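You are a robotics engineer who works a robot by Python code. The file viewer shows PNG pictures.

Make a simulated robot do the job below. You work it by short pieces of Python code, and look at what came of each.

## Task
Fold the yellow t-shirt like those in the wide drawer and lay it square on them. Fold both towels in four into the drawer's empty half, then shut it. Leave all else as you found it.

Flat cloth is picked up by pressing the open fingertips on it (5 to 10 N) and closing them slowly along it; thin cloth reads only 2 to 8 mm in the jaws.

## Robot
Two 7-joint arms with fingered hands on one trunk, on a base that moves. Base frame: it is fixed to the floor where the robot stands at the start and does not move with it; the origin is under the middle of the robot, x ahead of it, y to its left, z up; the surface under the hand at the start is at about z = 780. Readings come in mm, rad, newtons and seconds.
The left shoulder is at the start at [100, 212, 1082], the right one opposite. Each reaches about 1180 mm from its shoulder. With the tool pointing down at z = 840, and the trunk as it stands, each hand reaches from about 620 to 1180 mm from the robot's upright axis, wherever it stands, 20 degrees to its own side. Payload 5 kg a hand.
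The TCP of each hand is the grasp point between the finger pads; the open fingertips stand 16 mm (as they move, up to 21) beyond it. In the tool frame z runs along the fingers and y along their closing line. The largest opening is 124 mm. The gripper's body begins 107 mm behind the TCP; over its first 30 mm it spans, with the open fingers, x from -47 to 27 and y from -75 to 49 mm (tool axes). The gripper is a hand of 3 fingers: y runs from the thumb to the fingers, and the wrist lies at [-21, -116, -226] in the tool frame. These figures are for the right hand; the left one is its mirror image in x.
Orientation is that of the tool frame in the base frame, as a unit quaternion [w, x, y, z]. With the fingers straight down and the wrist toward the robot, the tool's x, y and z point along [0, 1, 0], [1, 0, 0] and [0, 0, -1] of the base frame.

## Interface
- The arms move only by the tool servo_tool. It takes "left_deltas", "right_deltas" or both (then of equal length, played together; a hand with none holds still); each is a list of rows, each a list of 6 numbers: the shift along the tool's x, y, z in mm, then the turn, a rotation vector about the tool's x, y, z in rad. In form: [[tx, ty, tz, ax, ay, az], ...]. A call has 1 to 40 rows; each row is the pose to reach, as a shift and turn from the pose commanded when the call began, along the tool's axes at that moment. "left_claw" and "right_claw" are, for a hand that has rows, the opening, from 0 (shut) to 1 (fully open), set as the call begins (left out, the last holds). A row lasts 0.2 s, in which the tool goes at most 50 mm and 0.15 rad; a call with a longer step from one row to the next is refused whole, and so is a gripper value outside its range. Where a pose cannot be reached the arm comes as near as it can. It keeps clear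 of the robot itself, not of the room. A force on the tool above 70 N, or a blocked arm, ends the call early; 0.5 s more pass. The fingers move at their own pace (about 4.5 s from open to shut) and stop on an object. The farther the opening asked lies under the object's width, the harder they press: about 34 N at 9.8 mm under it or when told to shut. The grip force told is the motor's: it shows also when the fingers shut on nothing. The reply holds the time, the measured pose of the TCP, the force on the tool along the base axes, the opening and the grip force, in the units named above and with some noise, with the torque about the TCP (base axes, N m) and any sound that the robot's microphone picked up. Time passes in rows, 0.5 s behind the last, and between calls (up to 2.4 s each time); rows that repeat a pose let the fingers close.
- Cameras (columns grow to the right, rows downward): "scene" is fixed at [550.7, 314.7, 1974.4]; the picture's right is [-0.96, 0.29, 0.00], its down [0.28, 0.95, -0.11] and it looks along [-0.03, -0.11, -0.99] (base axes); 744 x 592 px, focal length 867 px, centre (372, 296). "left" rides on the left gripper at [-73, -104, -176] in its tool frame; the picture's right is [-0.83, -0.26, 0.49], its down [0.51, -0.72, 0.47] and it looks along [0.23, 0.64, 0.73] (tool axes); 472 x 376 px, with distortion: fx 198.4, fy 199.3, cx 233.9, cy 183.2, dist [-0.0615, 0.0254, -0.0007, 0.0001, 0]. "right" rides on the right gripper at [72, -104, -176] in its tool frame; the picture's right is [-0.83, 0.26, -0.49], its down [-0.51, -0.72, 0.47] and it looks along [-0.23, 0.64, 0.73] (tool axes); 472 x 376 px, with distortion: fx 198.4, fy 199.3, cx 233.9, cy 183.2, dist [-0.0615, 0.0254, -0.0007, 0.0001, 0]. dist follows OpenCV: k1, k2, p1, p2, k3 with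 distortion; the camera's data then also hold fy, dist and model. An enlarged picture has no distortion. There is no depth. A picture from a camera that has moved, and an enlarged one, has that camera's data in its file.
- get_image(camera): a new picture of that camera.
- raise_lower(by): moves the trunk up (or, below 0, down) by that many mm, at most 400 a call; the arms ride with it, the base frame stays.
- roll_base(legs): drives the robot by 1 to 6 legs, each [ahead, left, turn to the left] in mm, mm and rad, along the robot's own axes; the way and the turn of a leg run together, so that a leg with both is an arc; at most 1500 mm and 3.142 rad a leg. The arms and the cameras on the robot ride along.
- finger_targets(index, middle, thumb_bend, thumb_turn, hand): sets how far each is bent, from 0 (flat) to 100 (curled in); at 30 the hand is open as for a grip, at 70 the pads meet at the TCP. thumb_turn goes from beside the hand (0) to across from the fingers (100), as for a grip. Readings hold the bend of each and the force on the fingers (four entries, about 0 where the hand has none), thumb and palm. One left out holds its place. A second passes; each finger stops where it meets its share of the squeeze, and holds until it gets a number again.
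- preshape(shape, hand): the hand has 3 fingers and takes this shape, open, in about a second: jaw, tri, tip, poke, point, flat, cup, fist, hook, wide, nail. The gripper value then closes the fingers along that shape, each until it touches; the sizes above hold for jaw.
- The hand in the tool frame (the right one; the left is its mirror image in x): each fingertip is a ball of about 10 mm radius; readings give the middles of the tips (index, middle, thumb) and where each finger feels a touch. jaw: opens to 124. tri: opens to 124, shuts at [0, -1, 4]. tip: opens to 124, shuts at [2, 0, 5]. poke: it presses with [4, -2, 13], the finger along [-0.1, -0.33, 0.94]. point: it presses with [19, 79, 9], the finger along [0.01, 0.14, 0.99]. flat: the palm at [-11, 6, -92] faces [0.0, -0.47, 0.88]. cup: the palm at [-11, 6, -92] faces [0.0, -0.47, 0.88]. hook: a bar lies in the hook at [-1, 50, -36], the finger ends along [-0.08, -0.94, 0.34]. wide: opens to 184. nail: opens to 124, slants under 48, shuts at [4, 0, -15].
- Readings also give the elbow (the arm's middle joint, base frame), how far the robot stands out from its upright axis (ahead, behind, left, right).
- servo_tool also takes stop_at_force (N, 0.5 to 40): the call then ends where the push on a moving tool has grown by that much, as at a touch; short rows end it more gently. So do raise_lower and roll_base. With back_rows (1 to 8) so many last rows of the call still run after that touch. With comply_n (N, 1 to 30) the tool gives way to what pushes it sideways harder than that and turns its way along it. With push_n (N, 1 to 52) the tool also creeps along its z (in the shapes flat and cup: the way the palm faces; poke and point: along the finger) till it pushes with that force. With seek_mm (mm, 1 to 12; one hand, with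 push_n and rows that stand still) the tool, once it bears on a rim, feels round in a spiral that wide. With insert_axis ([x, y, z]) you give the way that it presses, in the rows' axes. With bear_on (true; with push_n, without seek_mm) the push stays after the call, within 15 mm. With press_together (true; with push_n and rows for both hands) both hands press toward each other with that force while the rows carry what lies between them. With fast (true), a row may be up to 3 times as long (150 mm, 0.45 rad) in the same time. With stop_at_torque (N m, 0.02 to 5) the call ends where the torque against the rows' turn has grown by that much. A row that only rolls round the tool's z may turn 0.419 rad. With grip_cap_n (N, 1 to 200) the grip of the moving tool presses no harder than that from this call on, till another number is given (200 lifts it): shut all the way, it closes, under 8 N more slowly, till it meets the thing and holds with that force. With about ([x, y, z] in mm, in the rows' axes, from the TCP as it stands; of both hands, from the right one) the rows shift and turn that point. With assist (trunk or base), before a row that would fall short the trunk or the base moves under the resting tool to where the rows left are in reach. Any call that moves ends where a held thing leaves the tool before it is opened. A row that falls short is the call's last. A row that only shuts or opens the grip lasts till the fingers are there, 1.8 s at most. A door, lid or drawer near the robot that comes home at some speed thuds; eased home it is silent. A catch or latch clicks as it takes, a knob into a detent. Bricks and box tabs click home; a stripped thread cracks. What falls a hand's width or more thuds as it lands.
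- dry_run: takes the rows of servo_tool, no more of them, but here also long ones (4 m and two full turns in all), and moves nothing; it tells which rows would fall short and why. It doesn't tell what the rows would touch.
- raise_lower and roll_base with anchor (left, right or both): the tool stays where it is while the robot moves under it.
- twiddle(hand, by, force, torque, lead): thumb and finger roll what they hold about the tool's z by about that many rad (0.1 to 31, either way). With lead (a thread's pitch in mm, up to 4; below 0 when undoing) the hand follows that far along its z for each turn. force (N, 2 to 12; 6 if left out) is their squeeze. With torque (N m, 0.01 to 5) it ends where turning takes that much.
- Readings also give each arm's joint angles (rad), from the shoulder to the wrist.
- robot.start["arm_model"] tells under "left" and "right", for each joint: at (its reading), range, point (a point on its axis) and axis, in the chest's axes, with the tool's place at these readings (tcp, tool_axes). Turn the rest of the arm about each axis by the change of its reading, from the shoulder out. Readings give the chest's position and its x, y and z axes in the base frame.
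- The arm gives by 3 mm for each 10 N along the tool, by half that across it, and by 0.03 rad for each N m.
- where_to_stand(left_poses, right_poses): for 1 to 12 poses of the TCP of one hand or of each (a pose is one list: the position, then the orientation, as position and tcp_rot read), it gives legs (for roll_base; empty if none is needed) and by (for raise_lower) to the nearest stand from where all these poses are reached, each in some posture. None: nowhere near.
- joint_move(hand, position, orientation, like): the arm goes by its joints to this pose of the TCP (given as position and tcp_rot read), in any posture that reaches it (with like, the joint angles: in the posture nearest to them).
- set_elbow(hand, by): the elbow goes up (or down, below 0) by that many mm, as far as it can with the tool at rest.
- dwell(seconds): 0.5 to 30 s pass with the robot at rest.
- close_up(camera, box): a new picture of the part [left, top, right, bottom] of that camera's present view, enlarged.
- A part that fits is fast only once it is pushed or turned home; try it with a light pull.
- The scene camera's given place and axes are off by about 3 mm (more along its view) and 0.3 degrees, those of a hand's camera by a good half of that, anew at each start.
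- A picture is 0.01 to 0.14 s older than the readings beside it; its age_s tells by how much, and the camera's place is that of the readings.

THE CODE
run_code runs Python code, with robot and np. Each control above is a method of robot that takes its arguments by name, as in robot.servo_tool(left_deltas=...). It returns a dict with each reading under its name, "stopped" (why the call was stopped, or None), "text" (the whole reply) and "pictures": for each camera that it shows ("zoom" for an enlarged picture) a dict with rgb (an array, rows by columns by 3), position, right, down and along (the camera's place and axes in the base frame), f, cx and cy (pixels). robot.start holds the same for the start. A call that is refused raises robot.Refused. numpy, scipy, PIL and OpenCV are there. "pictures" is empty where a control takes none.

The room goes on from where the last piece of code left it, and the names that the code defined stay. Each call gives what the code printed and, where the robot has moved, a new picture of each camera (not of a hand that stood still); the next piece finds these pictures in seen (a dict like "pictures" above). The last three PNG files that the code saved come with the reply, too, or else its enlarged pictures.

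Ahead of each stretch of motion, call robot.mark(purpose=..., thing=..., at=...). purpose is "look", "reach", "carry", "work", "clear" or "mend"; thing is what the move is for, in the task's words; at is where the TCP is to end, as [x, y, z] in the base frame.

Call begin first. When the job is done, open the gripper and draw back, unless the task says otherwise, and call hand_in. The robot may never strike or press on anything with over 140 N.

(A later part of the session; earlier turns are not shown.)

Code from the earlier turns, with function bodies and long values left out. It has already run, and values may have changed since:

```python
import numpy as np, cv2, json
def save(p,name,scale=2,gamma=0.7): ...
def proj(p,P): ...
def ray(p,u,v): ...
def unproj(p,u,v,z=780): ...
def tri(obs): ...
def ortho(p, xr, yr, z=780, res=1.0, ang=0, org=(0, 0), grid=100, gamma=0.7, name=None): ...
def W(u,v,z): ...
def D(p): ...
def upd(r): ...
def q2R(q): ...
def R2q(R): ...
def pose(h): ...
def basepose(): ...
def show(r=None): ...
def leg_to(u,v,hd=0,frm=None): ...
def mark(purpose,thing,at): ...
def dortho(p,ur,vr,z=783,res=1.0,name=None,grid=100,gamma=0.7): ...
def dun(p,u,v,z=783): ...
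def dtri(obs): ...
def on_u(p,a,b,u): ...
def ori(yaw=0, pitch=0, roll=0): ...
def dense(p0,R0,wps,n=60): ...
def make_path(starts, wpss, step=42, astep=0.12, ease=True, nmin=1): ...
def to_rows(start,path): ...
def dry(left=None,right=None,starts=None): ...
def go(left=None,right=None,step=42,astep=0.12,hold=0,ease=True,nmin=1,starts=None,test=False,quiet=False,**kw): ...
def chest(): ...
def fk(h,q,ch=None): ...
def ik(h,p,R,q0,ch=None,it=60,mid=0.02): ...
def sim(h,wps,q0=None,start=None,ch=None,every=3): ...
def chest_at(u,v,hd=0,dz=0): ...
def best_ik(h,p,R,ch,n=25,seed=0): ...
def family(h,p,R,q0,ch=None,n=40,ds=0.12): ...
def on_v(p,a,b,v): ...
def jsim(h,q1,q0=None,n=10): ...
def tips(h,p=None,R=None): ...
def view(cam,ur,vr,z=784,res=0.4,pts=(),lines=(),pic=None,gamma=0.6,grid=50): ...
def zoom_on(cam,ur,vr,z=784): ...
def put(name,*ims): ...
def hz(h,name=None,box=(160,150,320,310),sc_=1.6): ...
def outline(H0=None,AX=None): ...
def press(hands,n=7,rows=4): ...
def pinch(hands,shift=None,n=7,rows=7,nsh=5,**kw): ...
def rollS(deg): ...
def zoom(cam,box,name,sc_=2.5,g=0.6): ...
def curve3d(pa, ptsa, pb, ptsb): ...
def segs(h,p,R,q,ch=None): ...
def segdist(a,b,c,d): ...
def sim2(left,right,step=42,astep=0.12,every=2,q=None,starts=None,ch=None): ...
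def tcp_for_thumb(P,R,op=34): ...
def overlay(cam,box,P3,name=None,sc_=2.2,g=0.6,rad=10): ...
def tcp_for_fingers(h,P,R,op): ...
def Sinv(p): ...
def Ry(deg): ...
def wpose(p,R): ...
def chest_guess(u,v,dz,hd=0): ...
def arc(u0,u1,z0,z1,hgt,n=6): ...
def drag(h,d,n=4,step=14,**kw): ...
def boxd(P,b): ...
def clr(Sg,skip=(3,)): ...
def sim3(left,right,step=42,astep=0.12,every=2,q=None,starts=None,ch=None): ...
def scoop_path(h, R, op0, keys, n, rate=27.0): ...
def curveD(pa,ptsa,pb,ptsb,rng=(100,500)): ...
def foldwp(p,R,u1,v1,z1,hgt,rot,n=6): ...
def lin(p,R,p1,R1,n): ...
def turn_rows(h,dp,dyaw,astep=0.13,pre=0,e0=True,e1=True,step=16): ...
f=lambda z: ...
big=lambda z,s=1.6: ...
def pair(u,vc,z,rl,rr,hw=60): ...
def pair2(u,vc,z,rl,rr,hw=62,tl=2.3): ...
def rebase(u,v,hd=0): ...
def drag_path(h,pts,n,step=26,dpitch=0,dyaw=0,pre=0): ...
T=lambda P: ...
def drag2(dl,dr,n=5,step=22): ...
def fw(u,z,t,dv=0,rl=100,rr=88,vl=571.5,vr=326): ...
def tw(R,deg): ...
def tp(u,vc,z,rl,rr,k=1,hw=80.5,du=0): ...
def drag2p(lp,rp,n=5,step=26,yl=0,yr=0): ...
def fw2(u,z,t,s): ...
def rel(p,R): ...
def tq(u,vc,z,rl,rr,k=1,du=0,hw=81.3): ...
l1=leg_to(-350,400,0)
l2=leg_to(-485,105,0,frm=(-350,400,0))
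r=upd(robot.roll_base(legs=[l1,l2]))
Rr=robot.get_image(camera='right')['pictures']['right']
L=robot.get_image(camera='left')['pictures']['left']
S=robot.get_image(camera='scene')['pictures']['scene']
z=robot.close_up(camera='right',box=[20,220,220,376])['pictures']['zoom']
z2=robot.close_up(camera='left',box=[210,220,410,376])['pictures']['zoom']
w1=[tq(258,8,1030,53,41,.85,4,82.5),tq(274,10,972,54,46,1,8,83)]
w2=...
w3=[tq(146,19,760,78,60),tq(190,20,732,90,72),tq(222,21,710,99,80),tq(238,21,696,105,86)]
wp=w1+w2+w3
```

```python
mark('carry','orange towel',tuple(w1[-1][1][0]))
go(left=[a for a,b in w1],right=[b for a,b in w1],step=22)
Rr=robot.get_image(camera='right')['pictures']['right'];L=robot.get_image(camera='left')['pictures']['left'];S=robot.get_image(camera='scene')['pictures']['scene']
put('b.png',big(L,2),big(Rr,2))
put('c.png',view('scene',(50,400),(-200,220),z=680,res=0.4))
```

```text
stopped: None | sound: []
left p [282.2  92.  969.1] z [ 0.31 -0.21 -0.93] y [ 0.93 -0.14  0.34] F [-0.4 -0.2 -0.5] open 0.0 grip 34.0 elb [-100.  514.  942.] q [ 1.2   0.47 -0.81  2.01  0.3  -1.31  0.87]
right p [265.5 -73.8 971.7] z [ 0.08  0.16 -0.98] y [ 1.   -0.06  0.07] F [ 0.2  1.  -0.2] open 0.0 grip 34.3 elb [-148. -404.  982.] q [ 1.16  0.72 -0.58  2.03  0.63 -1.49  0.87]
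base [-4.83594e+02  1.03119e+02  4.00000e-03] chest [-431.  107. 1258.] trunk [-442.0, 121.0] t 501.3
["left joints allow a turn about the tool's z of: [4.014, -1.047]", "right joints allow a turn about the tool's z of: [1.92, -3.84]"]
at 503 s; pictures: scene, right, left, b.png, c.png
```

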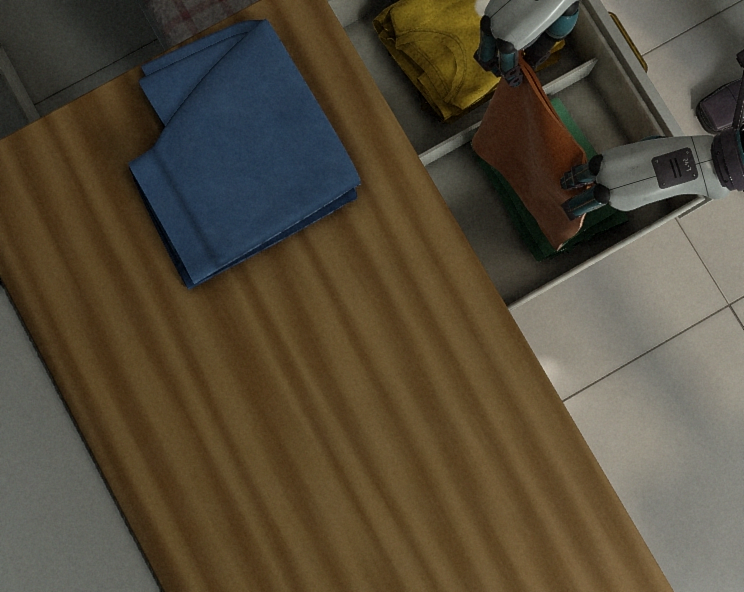

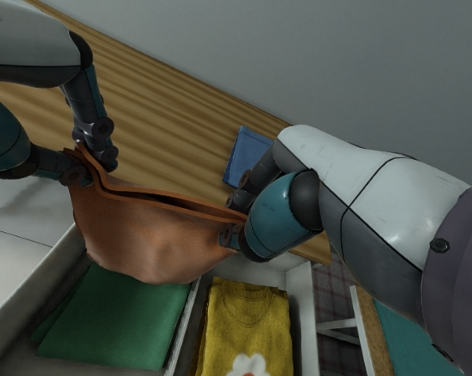

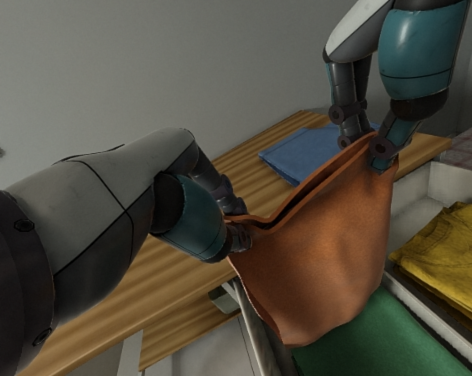

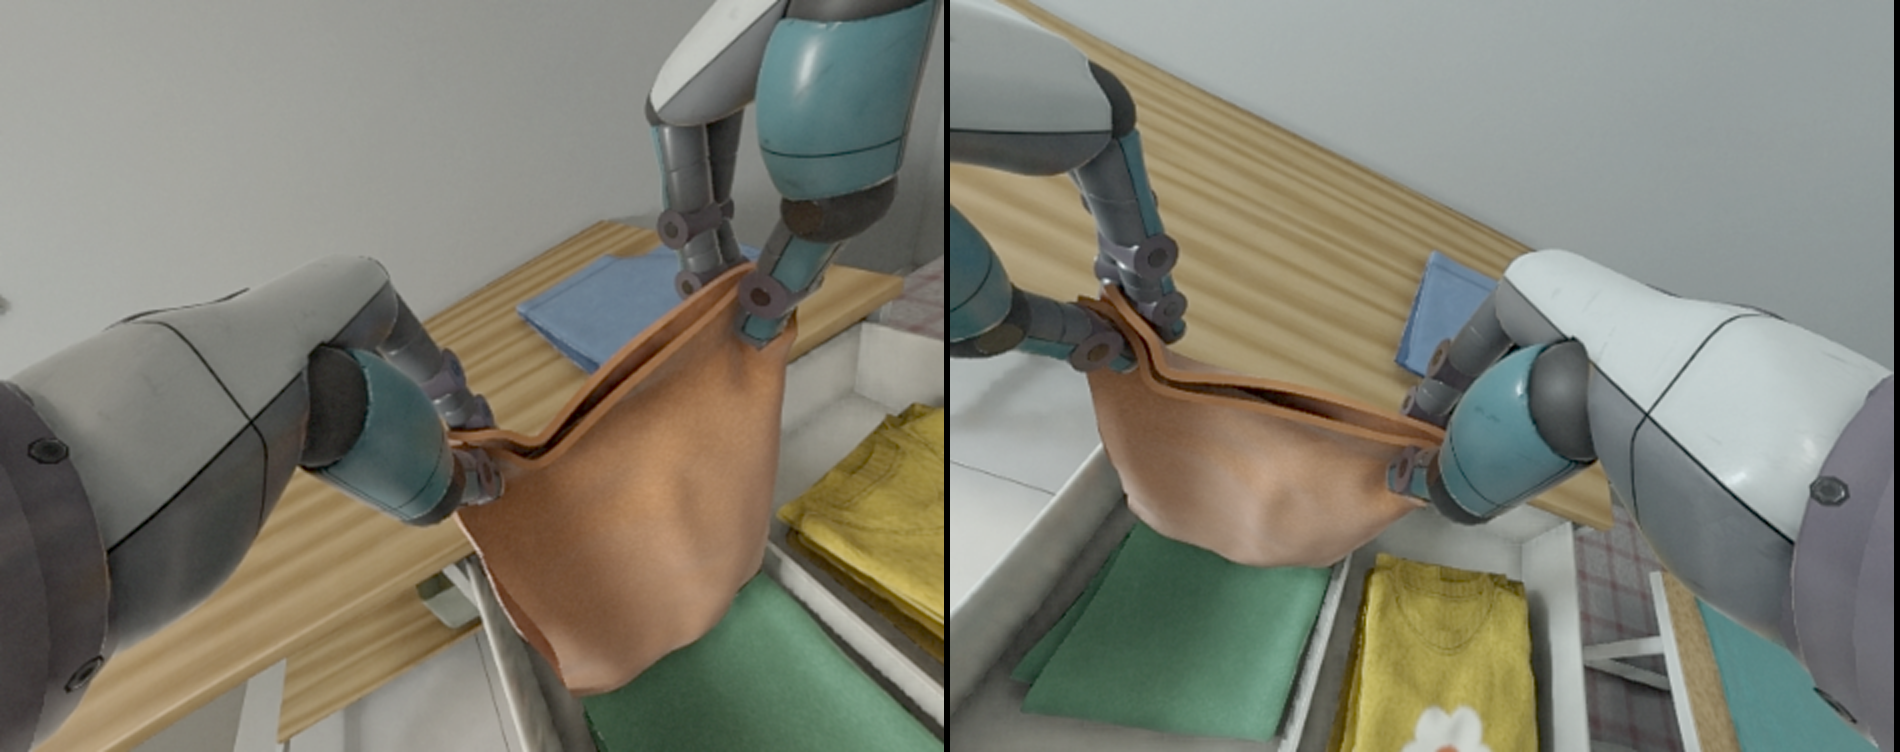

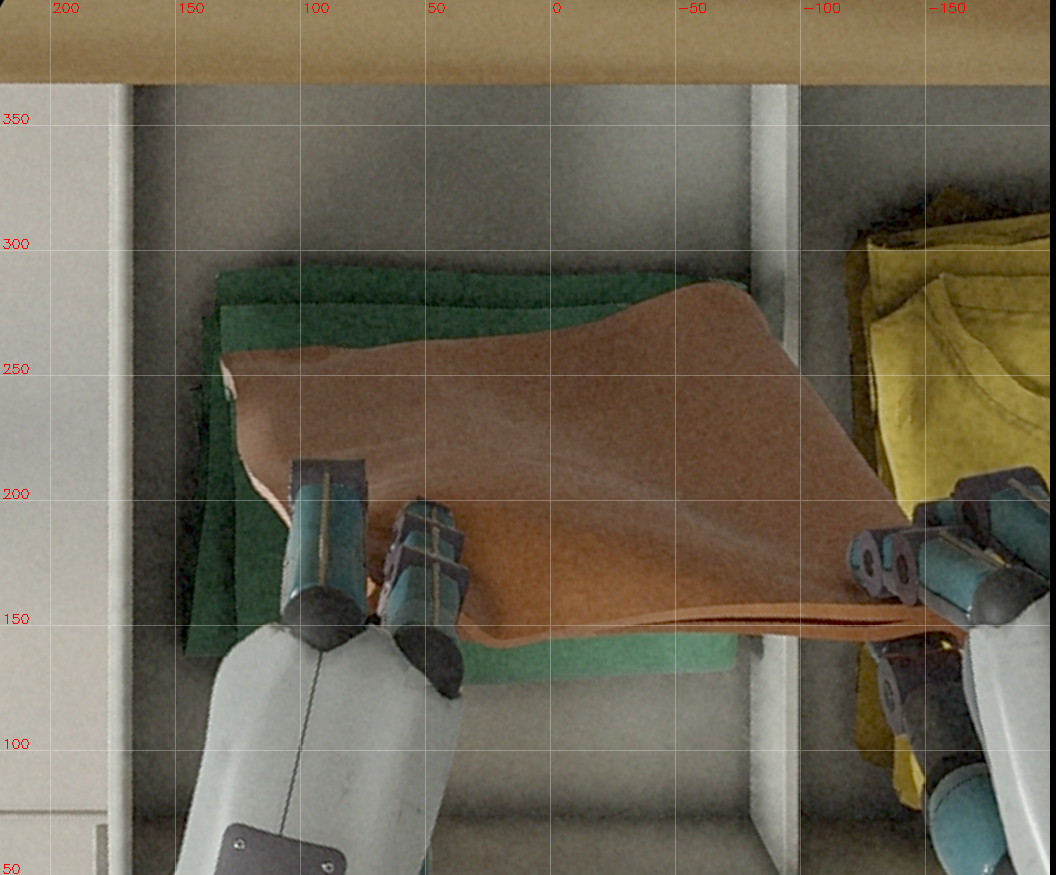

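```python
w2=[tq(276,10,944,55,47,1,11,83),tq(256,10,914,59,47,1,8,82.5),tq(218,12,882,63,48,1,3,82),tq(180,14,842,66,49,1,0,81.5),tq(143,17,802,69,51,1),tq(132,18,783,70,52,1)]
mark('work','orange towel',tuple(w2[-1][1][0]))
go(left=[a for a,b in w2],right=[b for a,b in w2],step=22)
Rr=robot.get_image(camera='right')['pictures']['right'];L=robot.get_image(camera='left')['pictures']['left'];S=robot.get_image(camera='scene')['pictures']['scene']
put('b.png',big(L,2),big(Rr,2))
put('c.png',view('scene',(50,400),(-200,220),z=657,res=0.4))
```

```text
stopped: None | sound: []
left p [131.9 100.3 779.5] z [ 0.04 -0.2  -0.98] y [ 0.99 -0.15  0.07] F [-0.3 -0.1 -0.4] open 0.0 grip 34.1 elb [-212.  549.  879.] q [ 0.91  0.56 -0.9   2.11  0.27 -1.31  0.98]
right p [131.6 -64.  783.2] z [-0.02  0.16 -0.99] y [ 1.   -0.05 -0.03] F [ 0.3  0.7 -0.2] open 0.0 grip 33.8 elb [-274. -437.  930.] q [ 0.78  0.81 -0.66  2.17  0.44 -1.32  1.01]
base [-4.83594e+02  1.03119e+02  4.00000e-03] chest [-431.  107. 1258.] trunk [-442.0, 121.0] t 505.8
["left joints allow a turn about the tool's z of: [4.189, -1.396]", "right joints allow a turn about the tool's z of: [0.873, -4.014]"]
at 506 s; pictures: scene, right, left, b.png, c.png
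```

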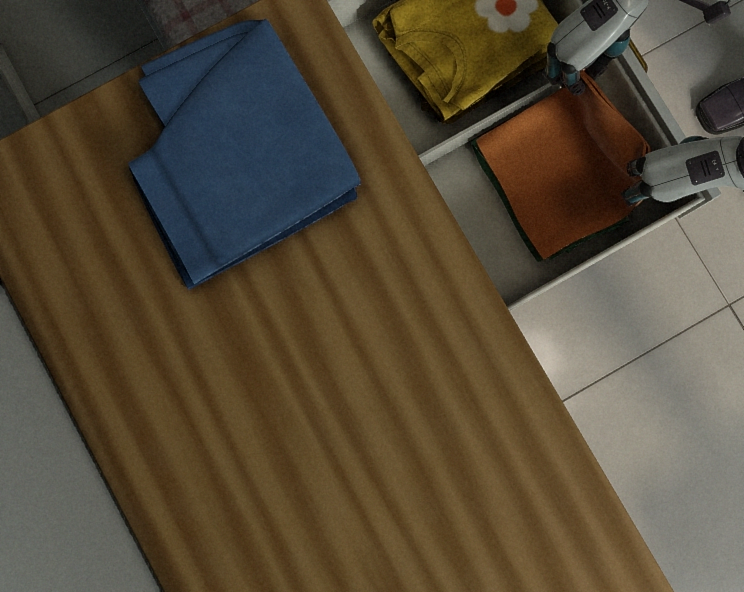

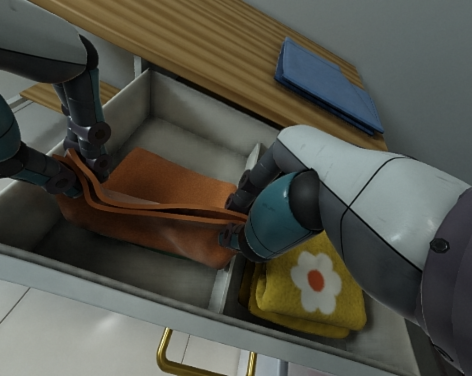

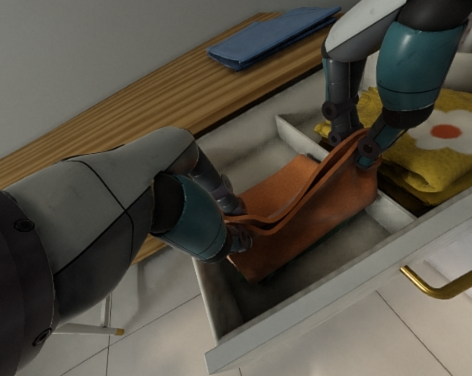

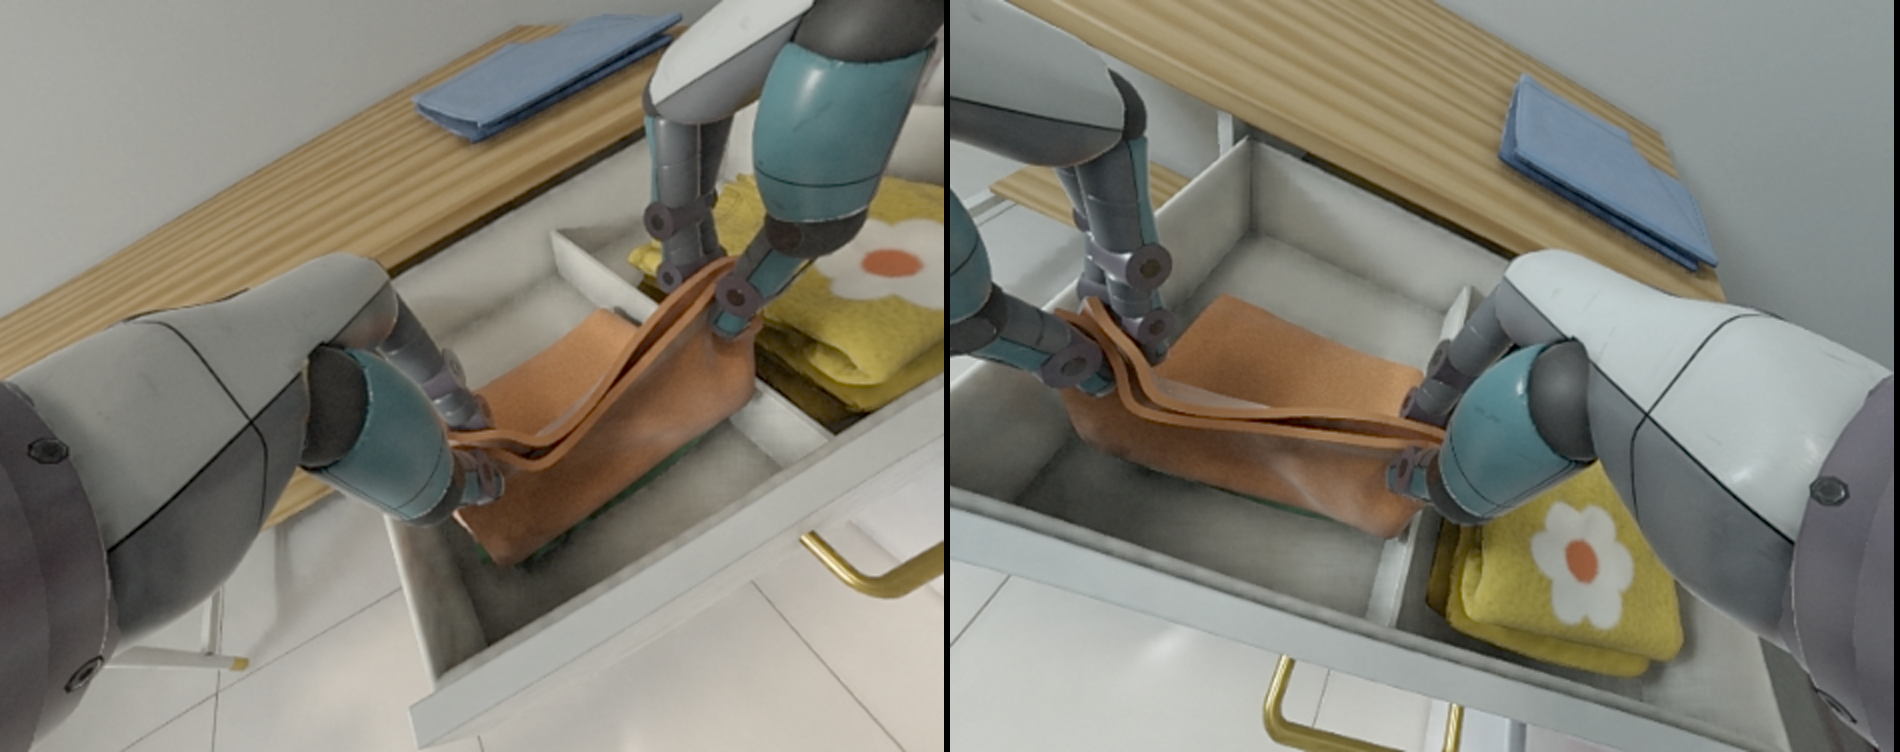

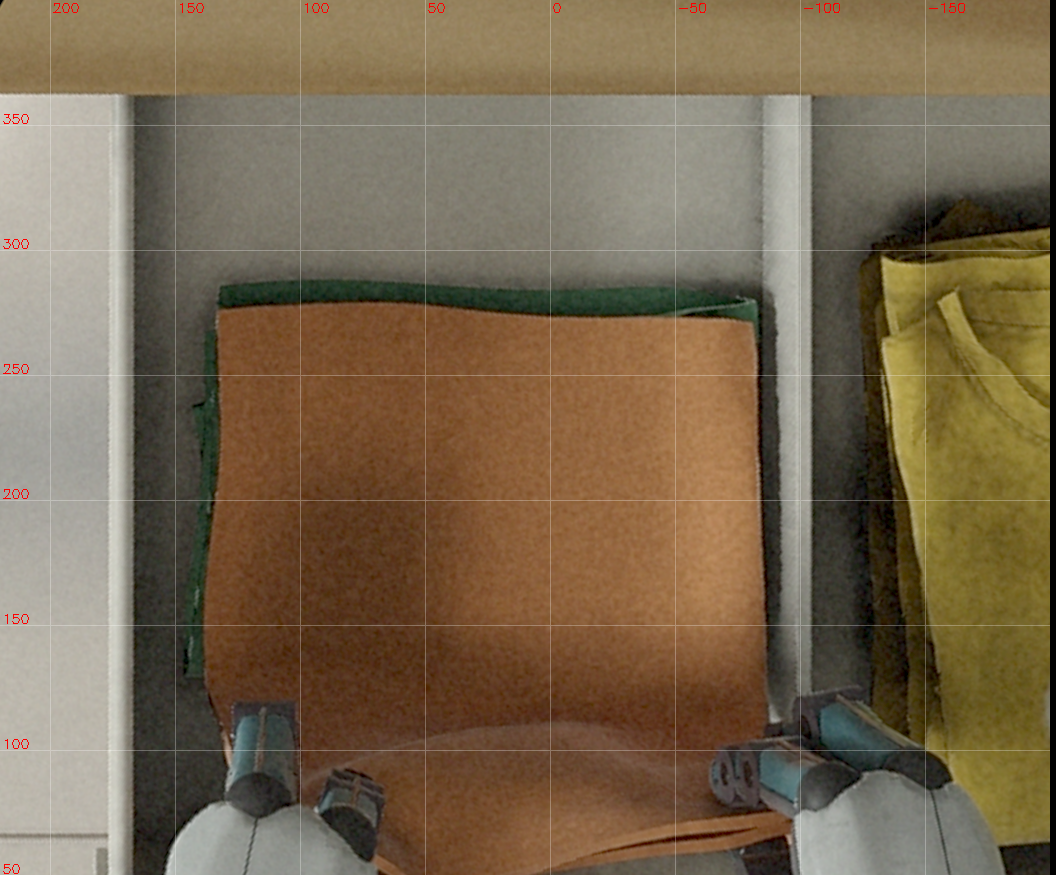

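```python
print(dun(Rr,138,147,660).round(0),dun(Rr,232,184,665).round(0),dun(L,301,154,665).round(0))
print('BL',dtri([(Rr,138,147),(S,543,257)]),'BR',dtri([(L,301,154),(S,476,141)]))
put('d.png',view('right',(150,350),(-150,200),z=660,res=0.4),view('left',(150,350),(-150,200),z=660,res=0.4))
```

```text
[269. 122. 660.] [272. -69. 665.] [273. -73. 665.]
BL (array([274.5, 127.3, 651.7]), [array([-1.3, -0.2]), array([-1.4, -0.8])]) BR (array([274. , -75.7, 663.4]), [array([ 1. , -0.5]), array([0.3, 1.5])])
at 506 s; pictures: d.png
```

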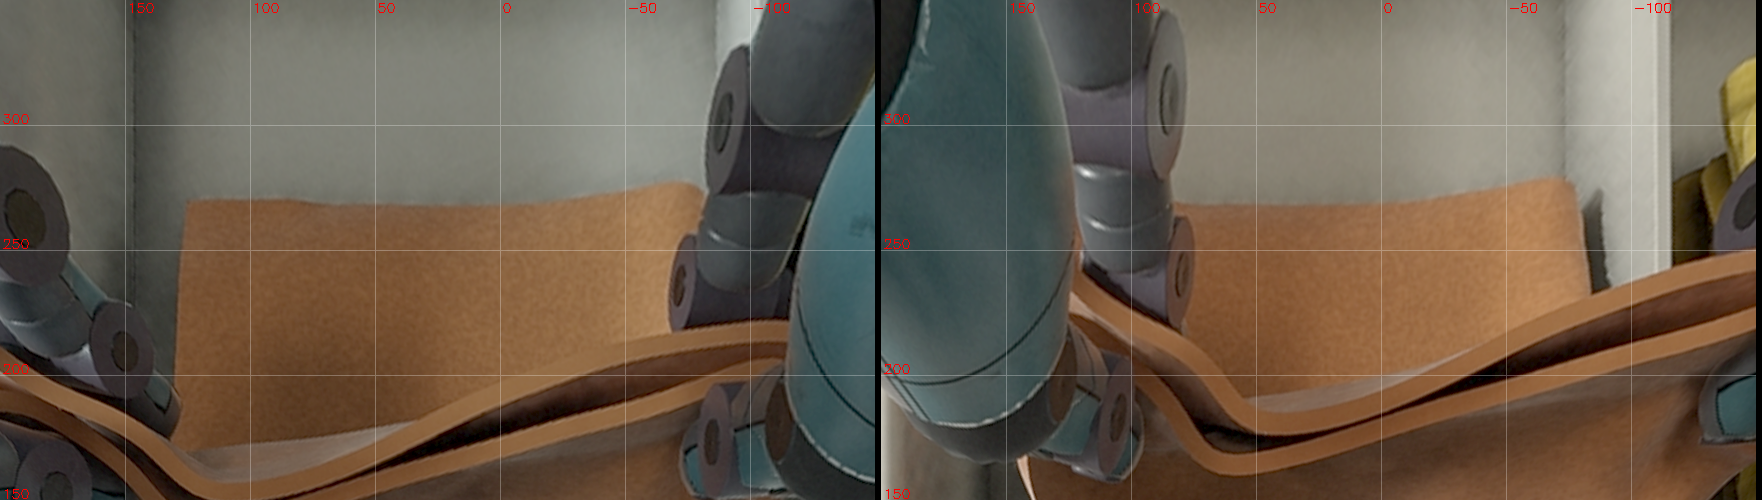

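```python
w3=[tq(150,19,765,78,60),tq(194,20,738,90,72),tq(225,21,714,99,80,1,-1),tq(239,22,698,105,86,1,-1.5)]
w3=[((a[0]-np.array([0,0,k]),a[1]),b) for (a,b),k in zip(w3,(0,2,4,5))]
mark('work','orange towel',tuple(w3[-1][1][0]))
go(left=[a for a,b in w3],right=[b for a,b in w3],step=18,astep=0.09)
Rr=robot.get_image(camera='right')['pictures']['right'];L=robot.get_image(camera='left')['pictures']['left'];S=robot.get_image(camera='scene')['pictures']['scene']
put('b.png',big(L,2),big(Rr,2))
put('c.png',view('scene',(50,400),(-200,220),z=670,res=0.4))
put('d.png',view('right',(80,350),(-150,200),z=668,res=0.4),view('left',(80,350),(-150,200),z=668,res=0.4))
```

```text
stopped: None | sound: []
left p [237.8 103.5 691.4] z [-0.53 -0.2  -0.82] y [ 0.85 -0.15 -0.51] F [-0.3 -0.   0.1] open 0.0 grip 34.1 elb [-98. 449. 912.] q [ 1.16  0.33 -0.85  1.38  0.85 -1.44  0.68]
right p [240.5 -59.3 697.8] z [-0.58  0.16 -0.8 ] y [ 0.81 -0.05 -0.59] F [ 0.2  1.  -0.6] open 0.0 grip 33.5 elb [-119. -312.  930.] q [ 1.14  0.5  -0.74  1.4   0.85 -1.59  0.68]
base [-4.83692e+02  1.03141e+02  4.00000e-03] chest [-431.  107. 1257.] trunk [-442.0, 121.0] t 508.3
["left joints allow a turn about the tool's z of: [1.745, -1.92]", "right joints allow a turn about the tool's z of: [1.92, -1.92]"]
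at 508 s; pictures: scene, right, left, b.png, c.png, d.png
```

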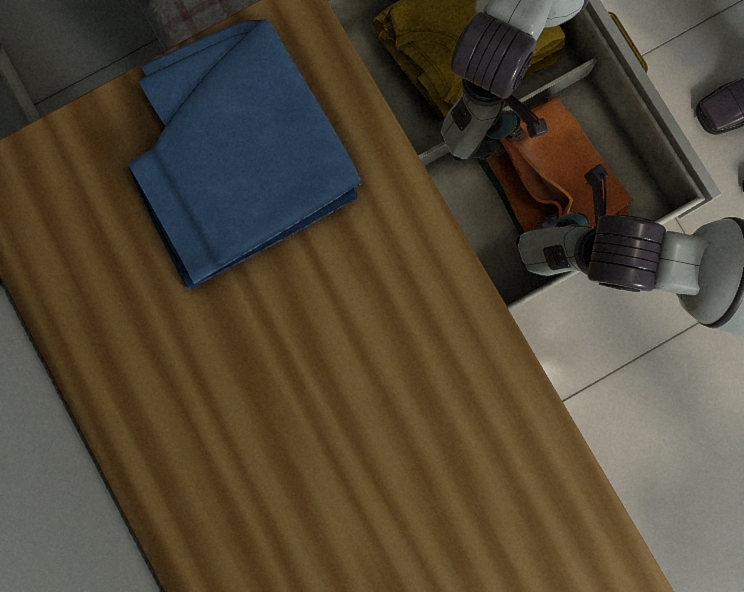

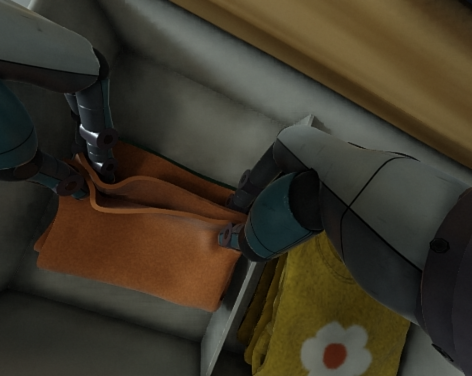

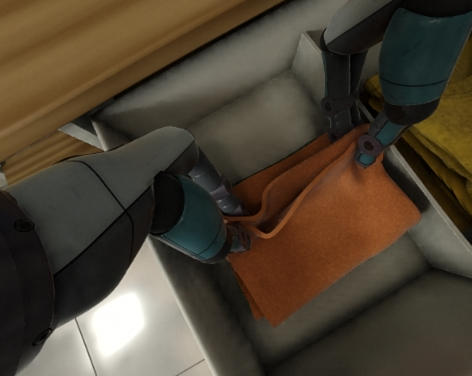

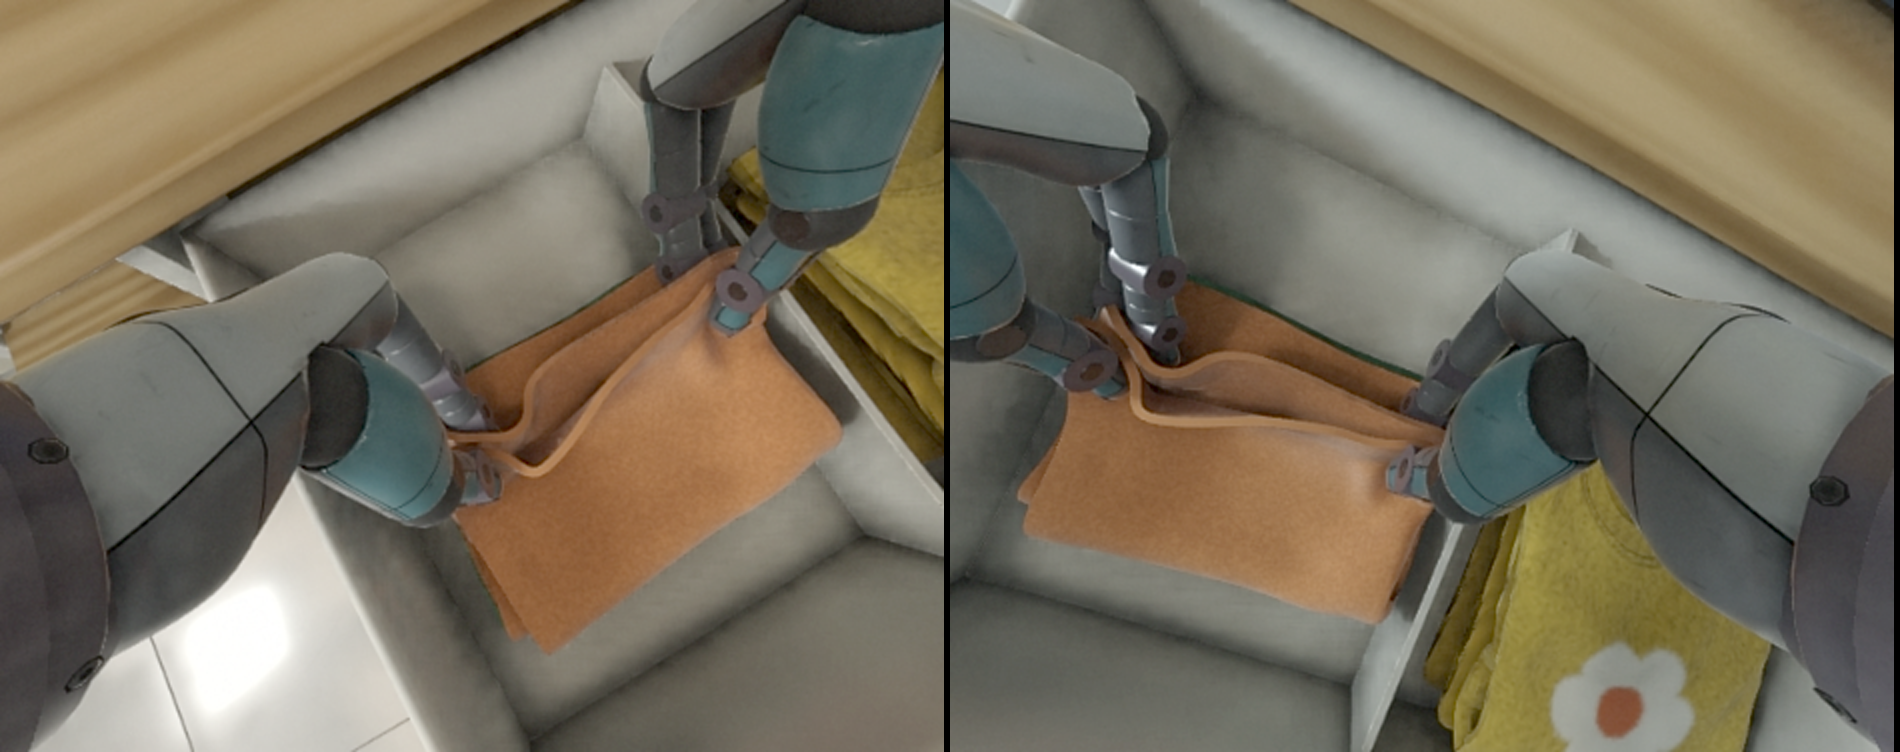

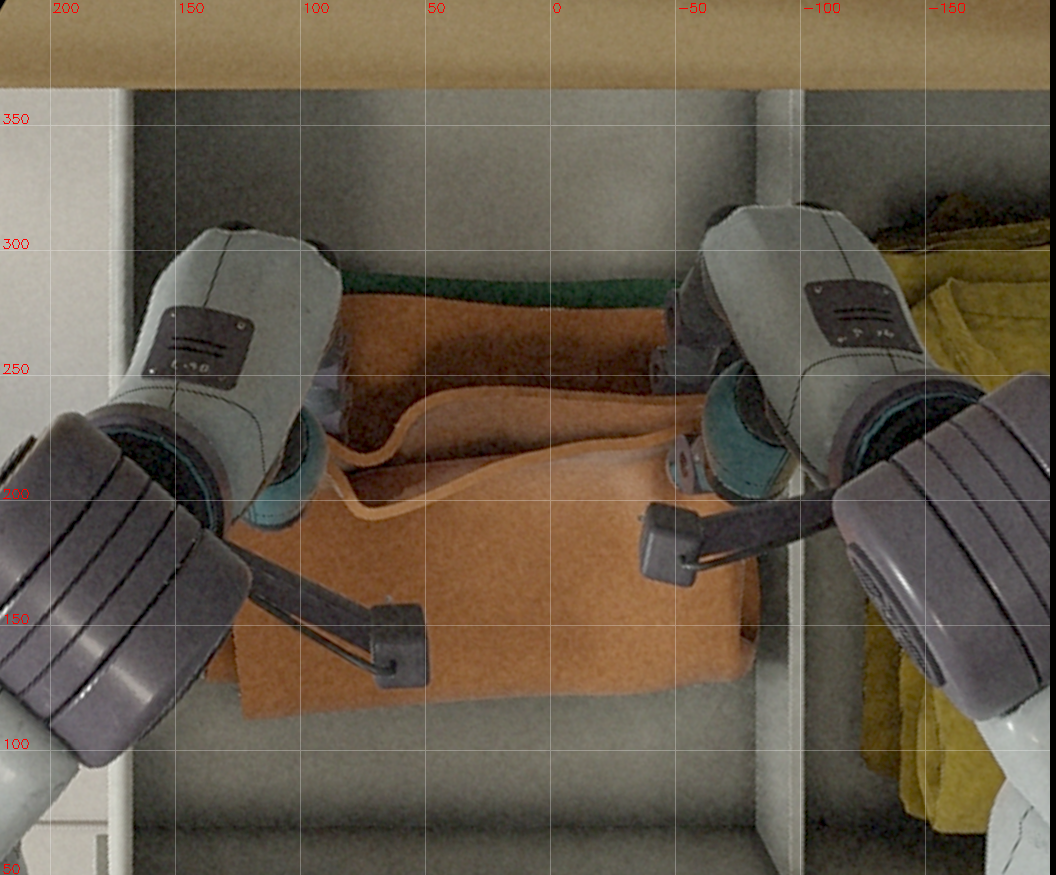

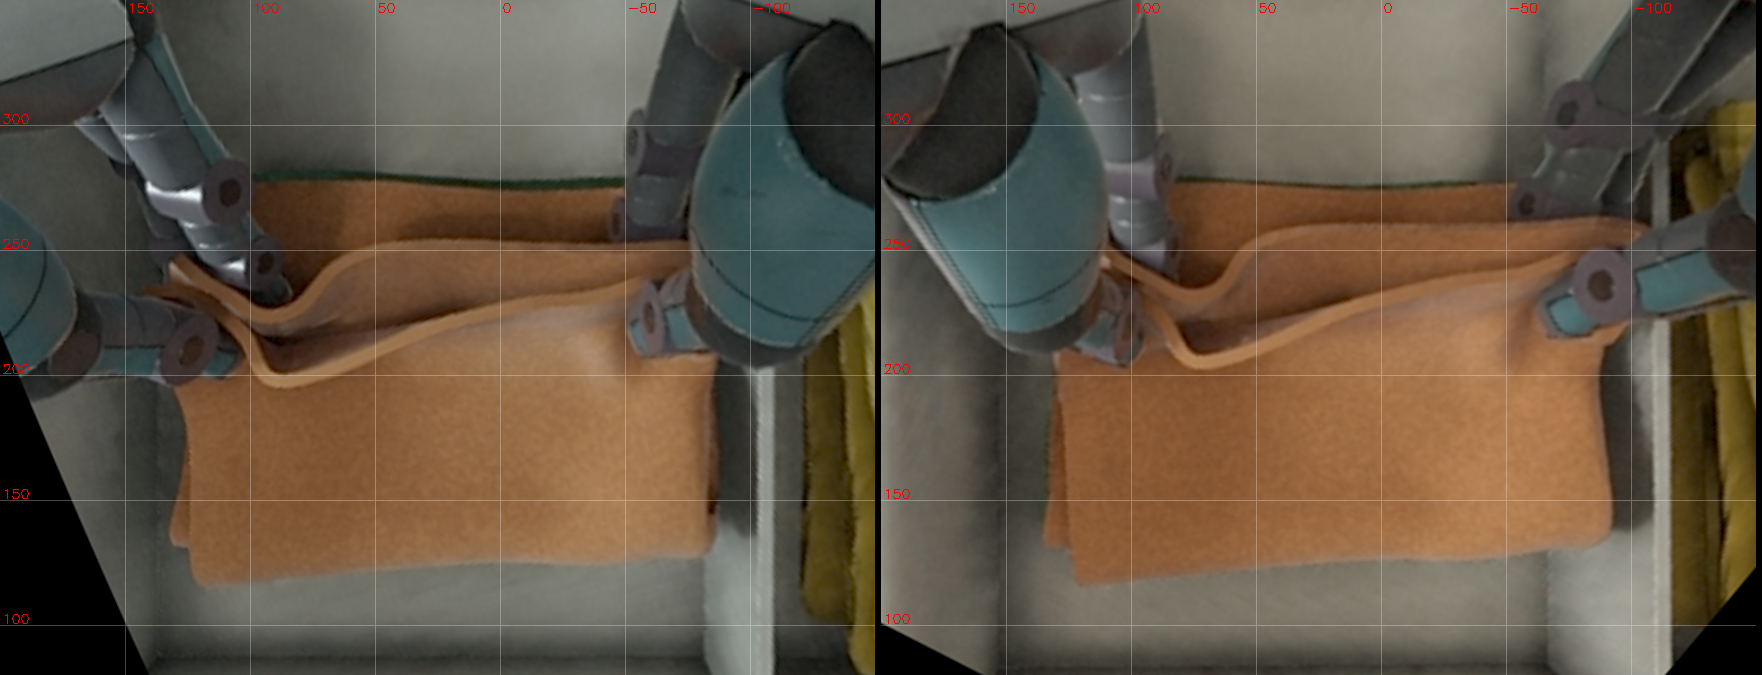

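```python
pl,Rl=pose('left');pr,R0=pose('right')
def rel(p,R,dv,du=0):
    R1=Ry(8)@R
    a=lin(p,R,p+np.array([3+du,0,5]),R1,6)
    b=lin(a[-1][0],R1,p+np.array([16+du,0,30]),Ry(14)@R,3)
    c=lin(b[-1][0],b[-1][1],p+np.array([8,dv,95]),Ry(26)@R,3)
    return a+b+c
mark('clear','orange towel',tuple(pr+np.array([8,0,95])))
r=upd(robot.servo_tool(left_deltas=to_rows((pl,Rl),rel(pl,Rl,4,2)),right_deltas=to_rows((pr,R0),rel(pr,R0,0)),left_claw=0.32,right_claw=0.32)); show(r)
Rr=robot.get_image(camera='right')['pictures']['right'];L=robot.get_image(camera='left')['pictures']['left'];S=robot.get_image(camera='scene')['pictures']['scene']
put('b.png',big(L,2),big(Rr,2))
put('c.png',view('scene',(50,400),(-200,220),z=670,res=0.4))
put('d.png',view('right',(80,350),(-150,200),z=670,res=0.4),view('left',(80,350),(-150,200),z=670,res=0.4))
```

```text
stopped: None | sound: []
left p [246.3 107.2 785.8] z [-0.11 -0.2  -0.97] y [ 0.99 -0.14 -0.08] F [-0.6  0.2 -0.1] open 40.4 grip 0.1 elb [-131.  509.  910.] q [ 1.1   0.46 -0.84  1.79  0.55 -1.31  0.82]
right p [248.7 -60.  793. ] z [-0.16  0.16 -0.97] y [ 0.98 -0.06 -0.17] F [ 0.1  0.7 -0.2] open 41.0 grip 0.1 elb [-172. -377.  934.] q [ 1.04  0.65 -0.69  1.83  0.63 -1.41  0.83]
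base [-4.83594e+02  1.03119e+02  4.00000e-03] chest [-430.  107. 1257.] trunk [-442.0, 121.0] t 511.3
at 511 s; pictures: scene, right, left, b.png, c.png, d.png
```

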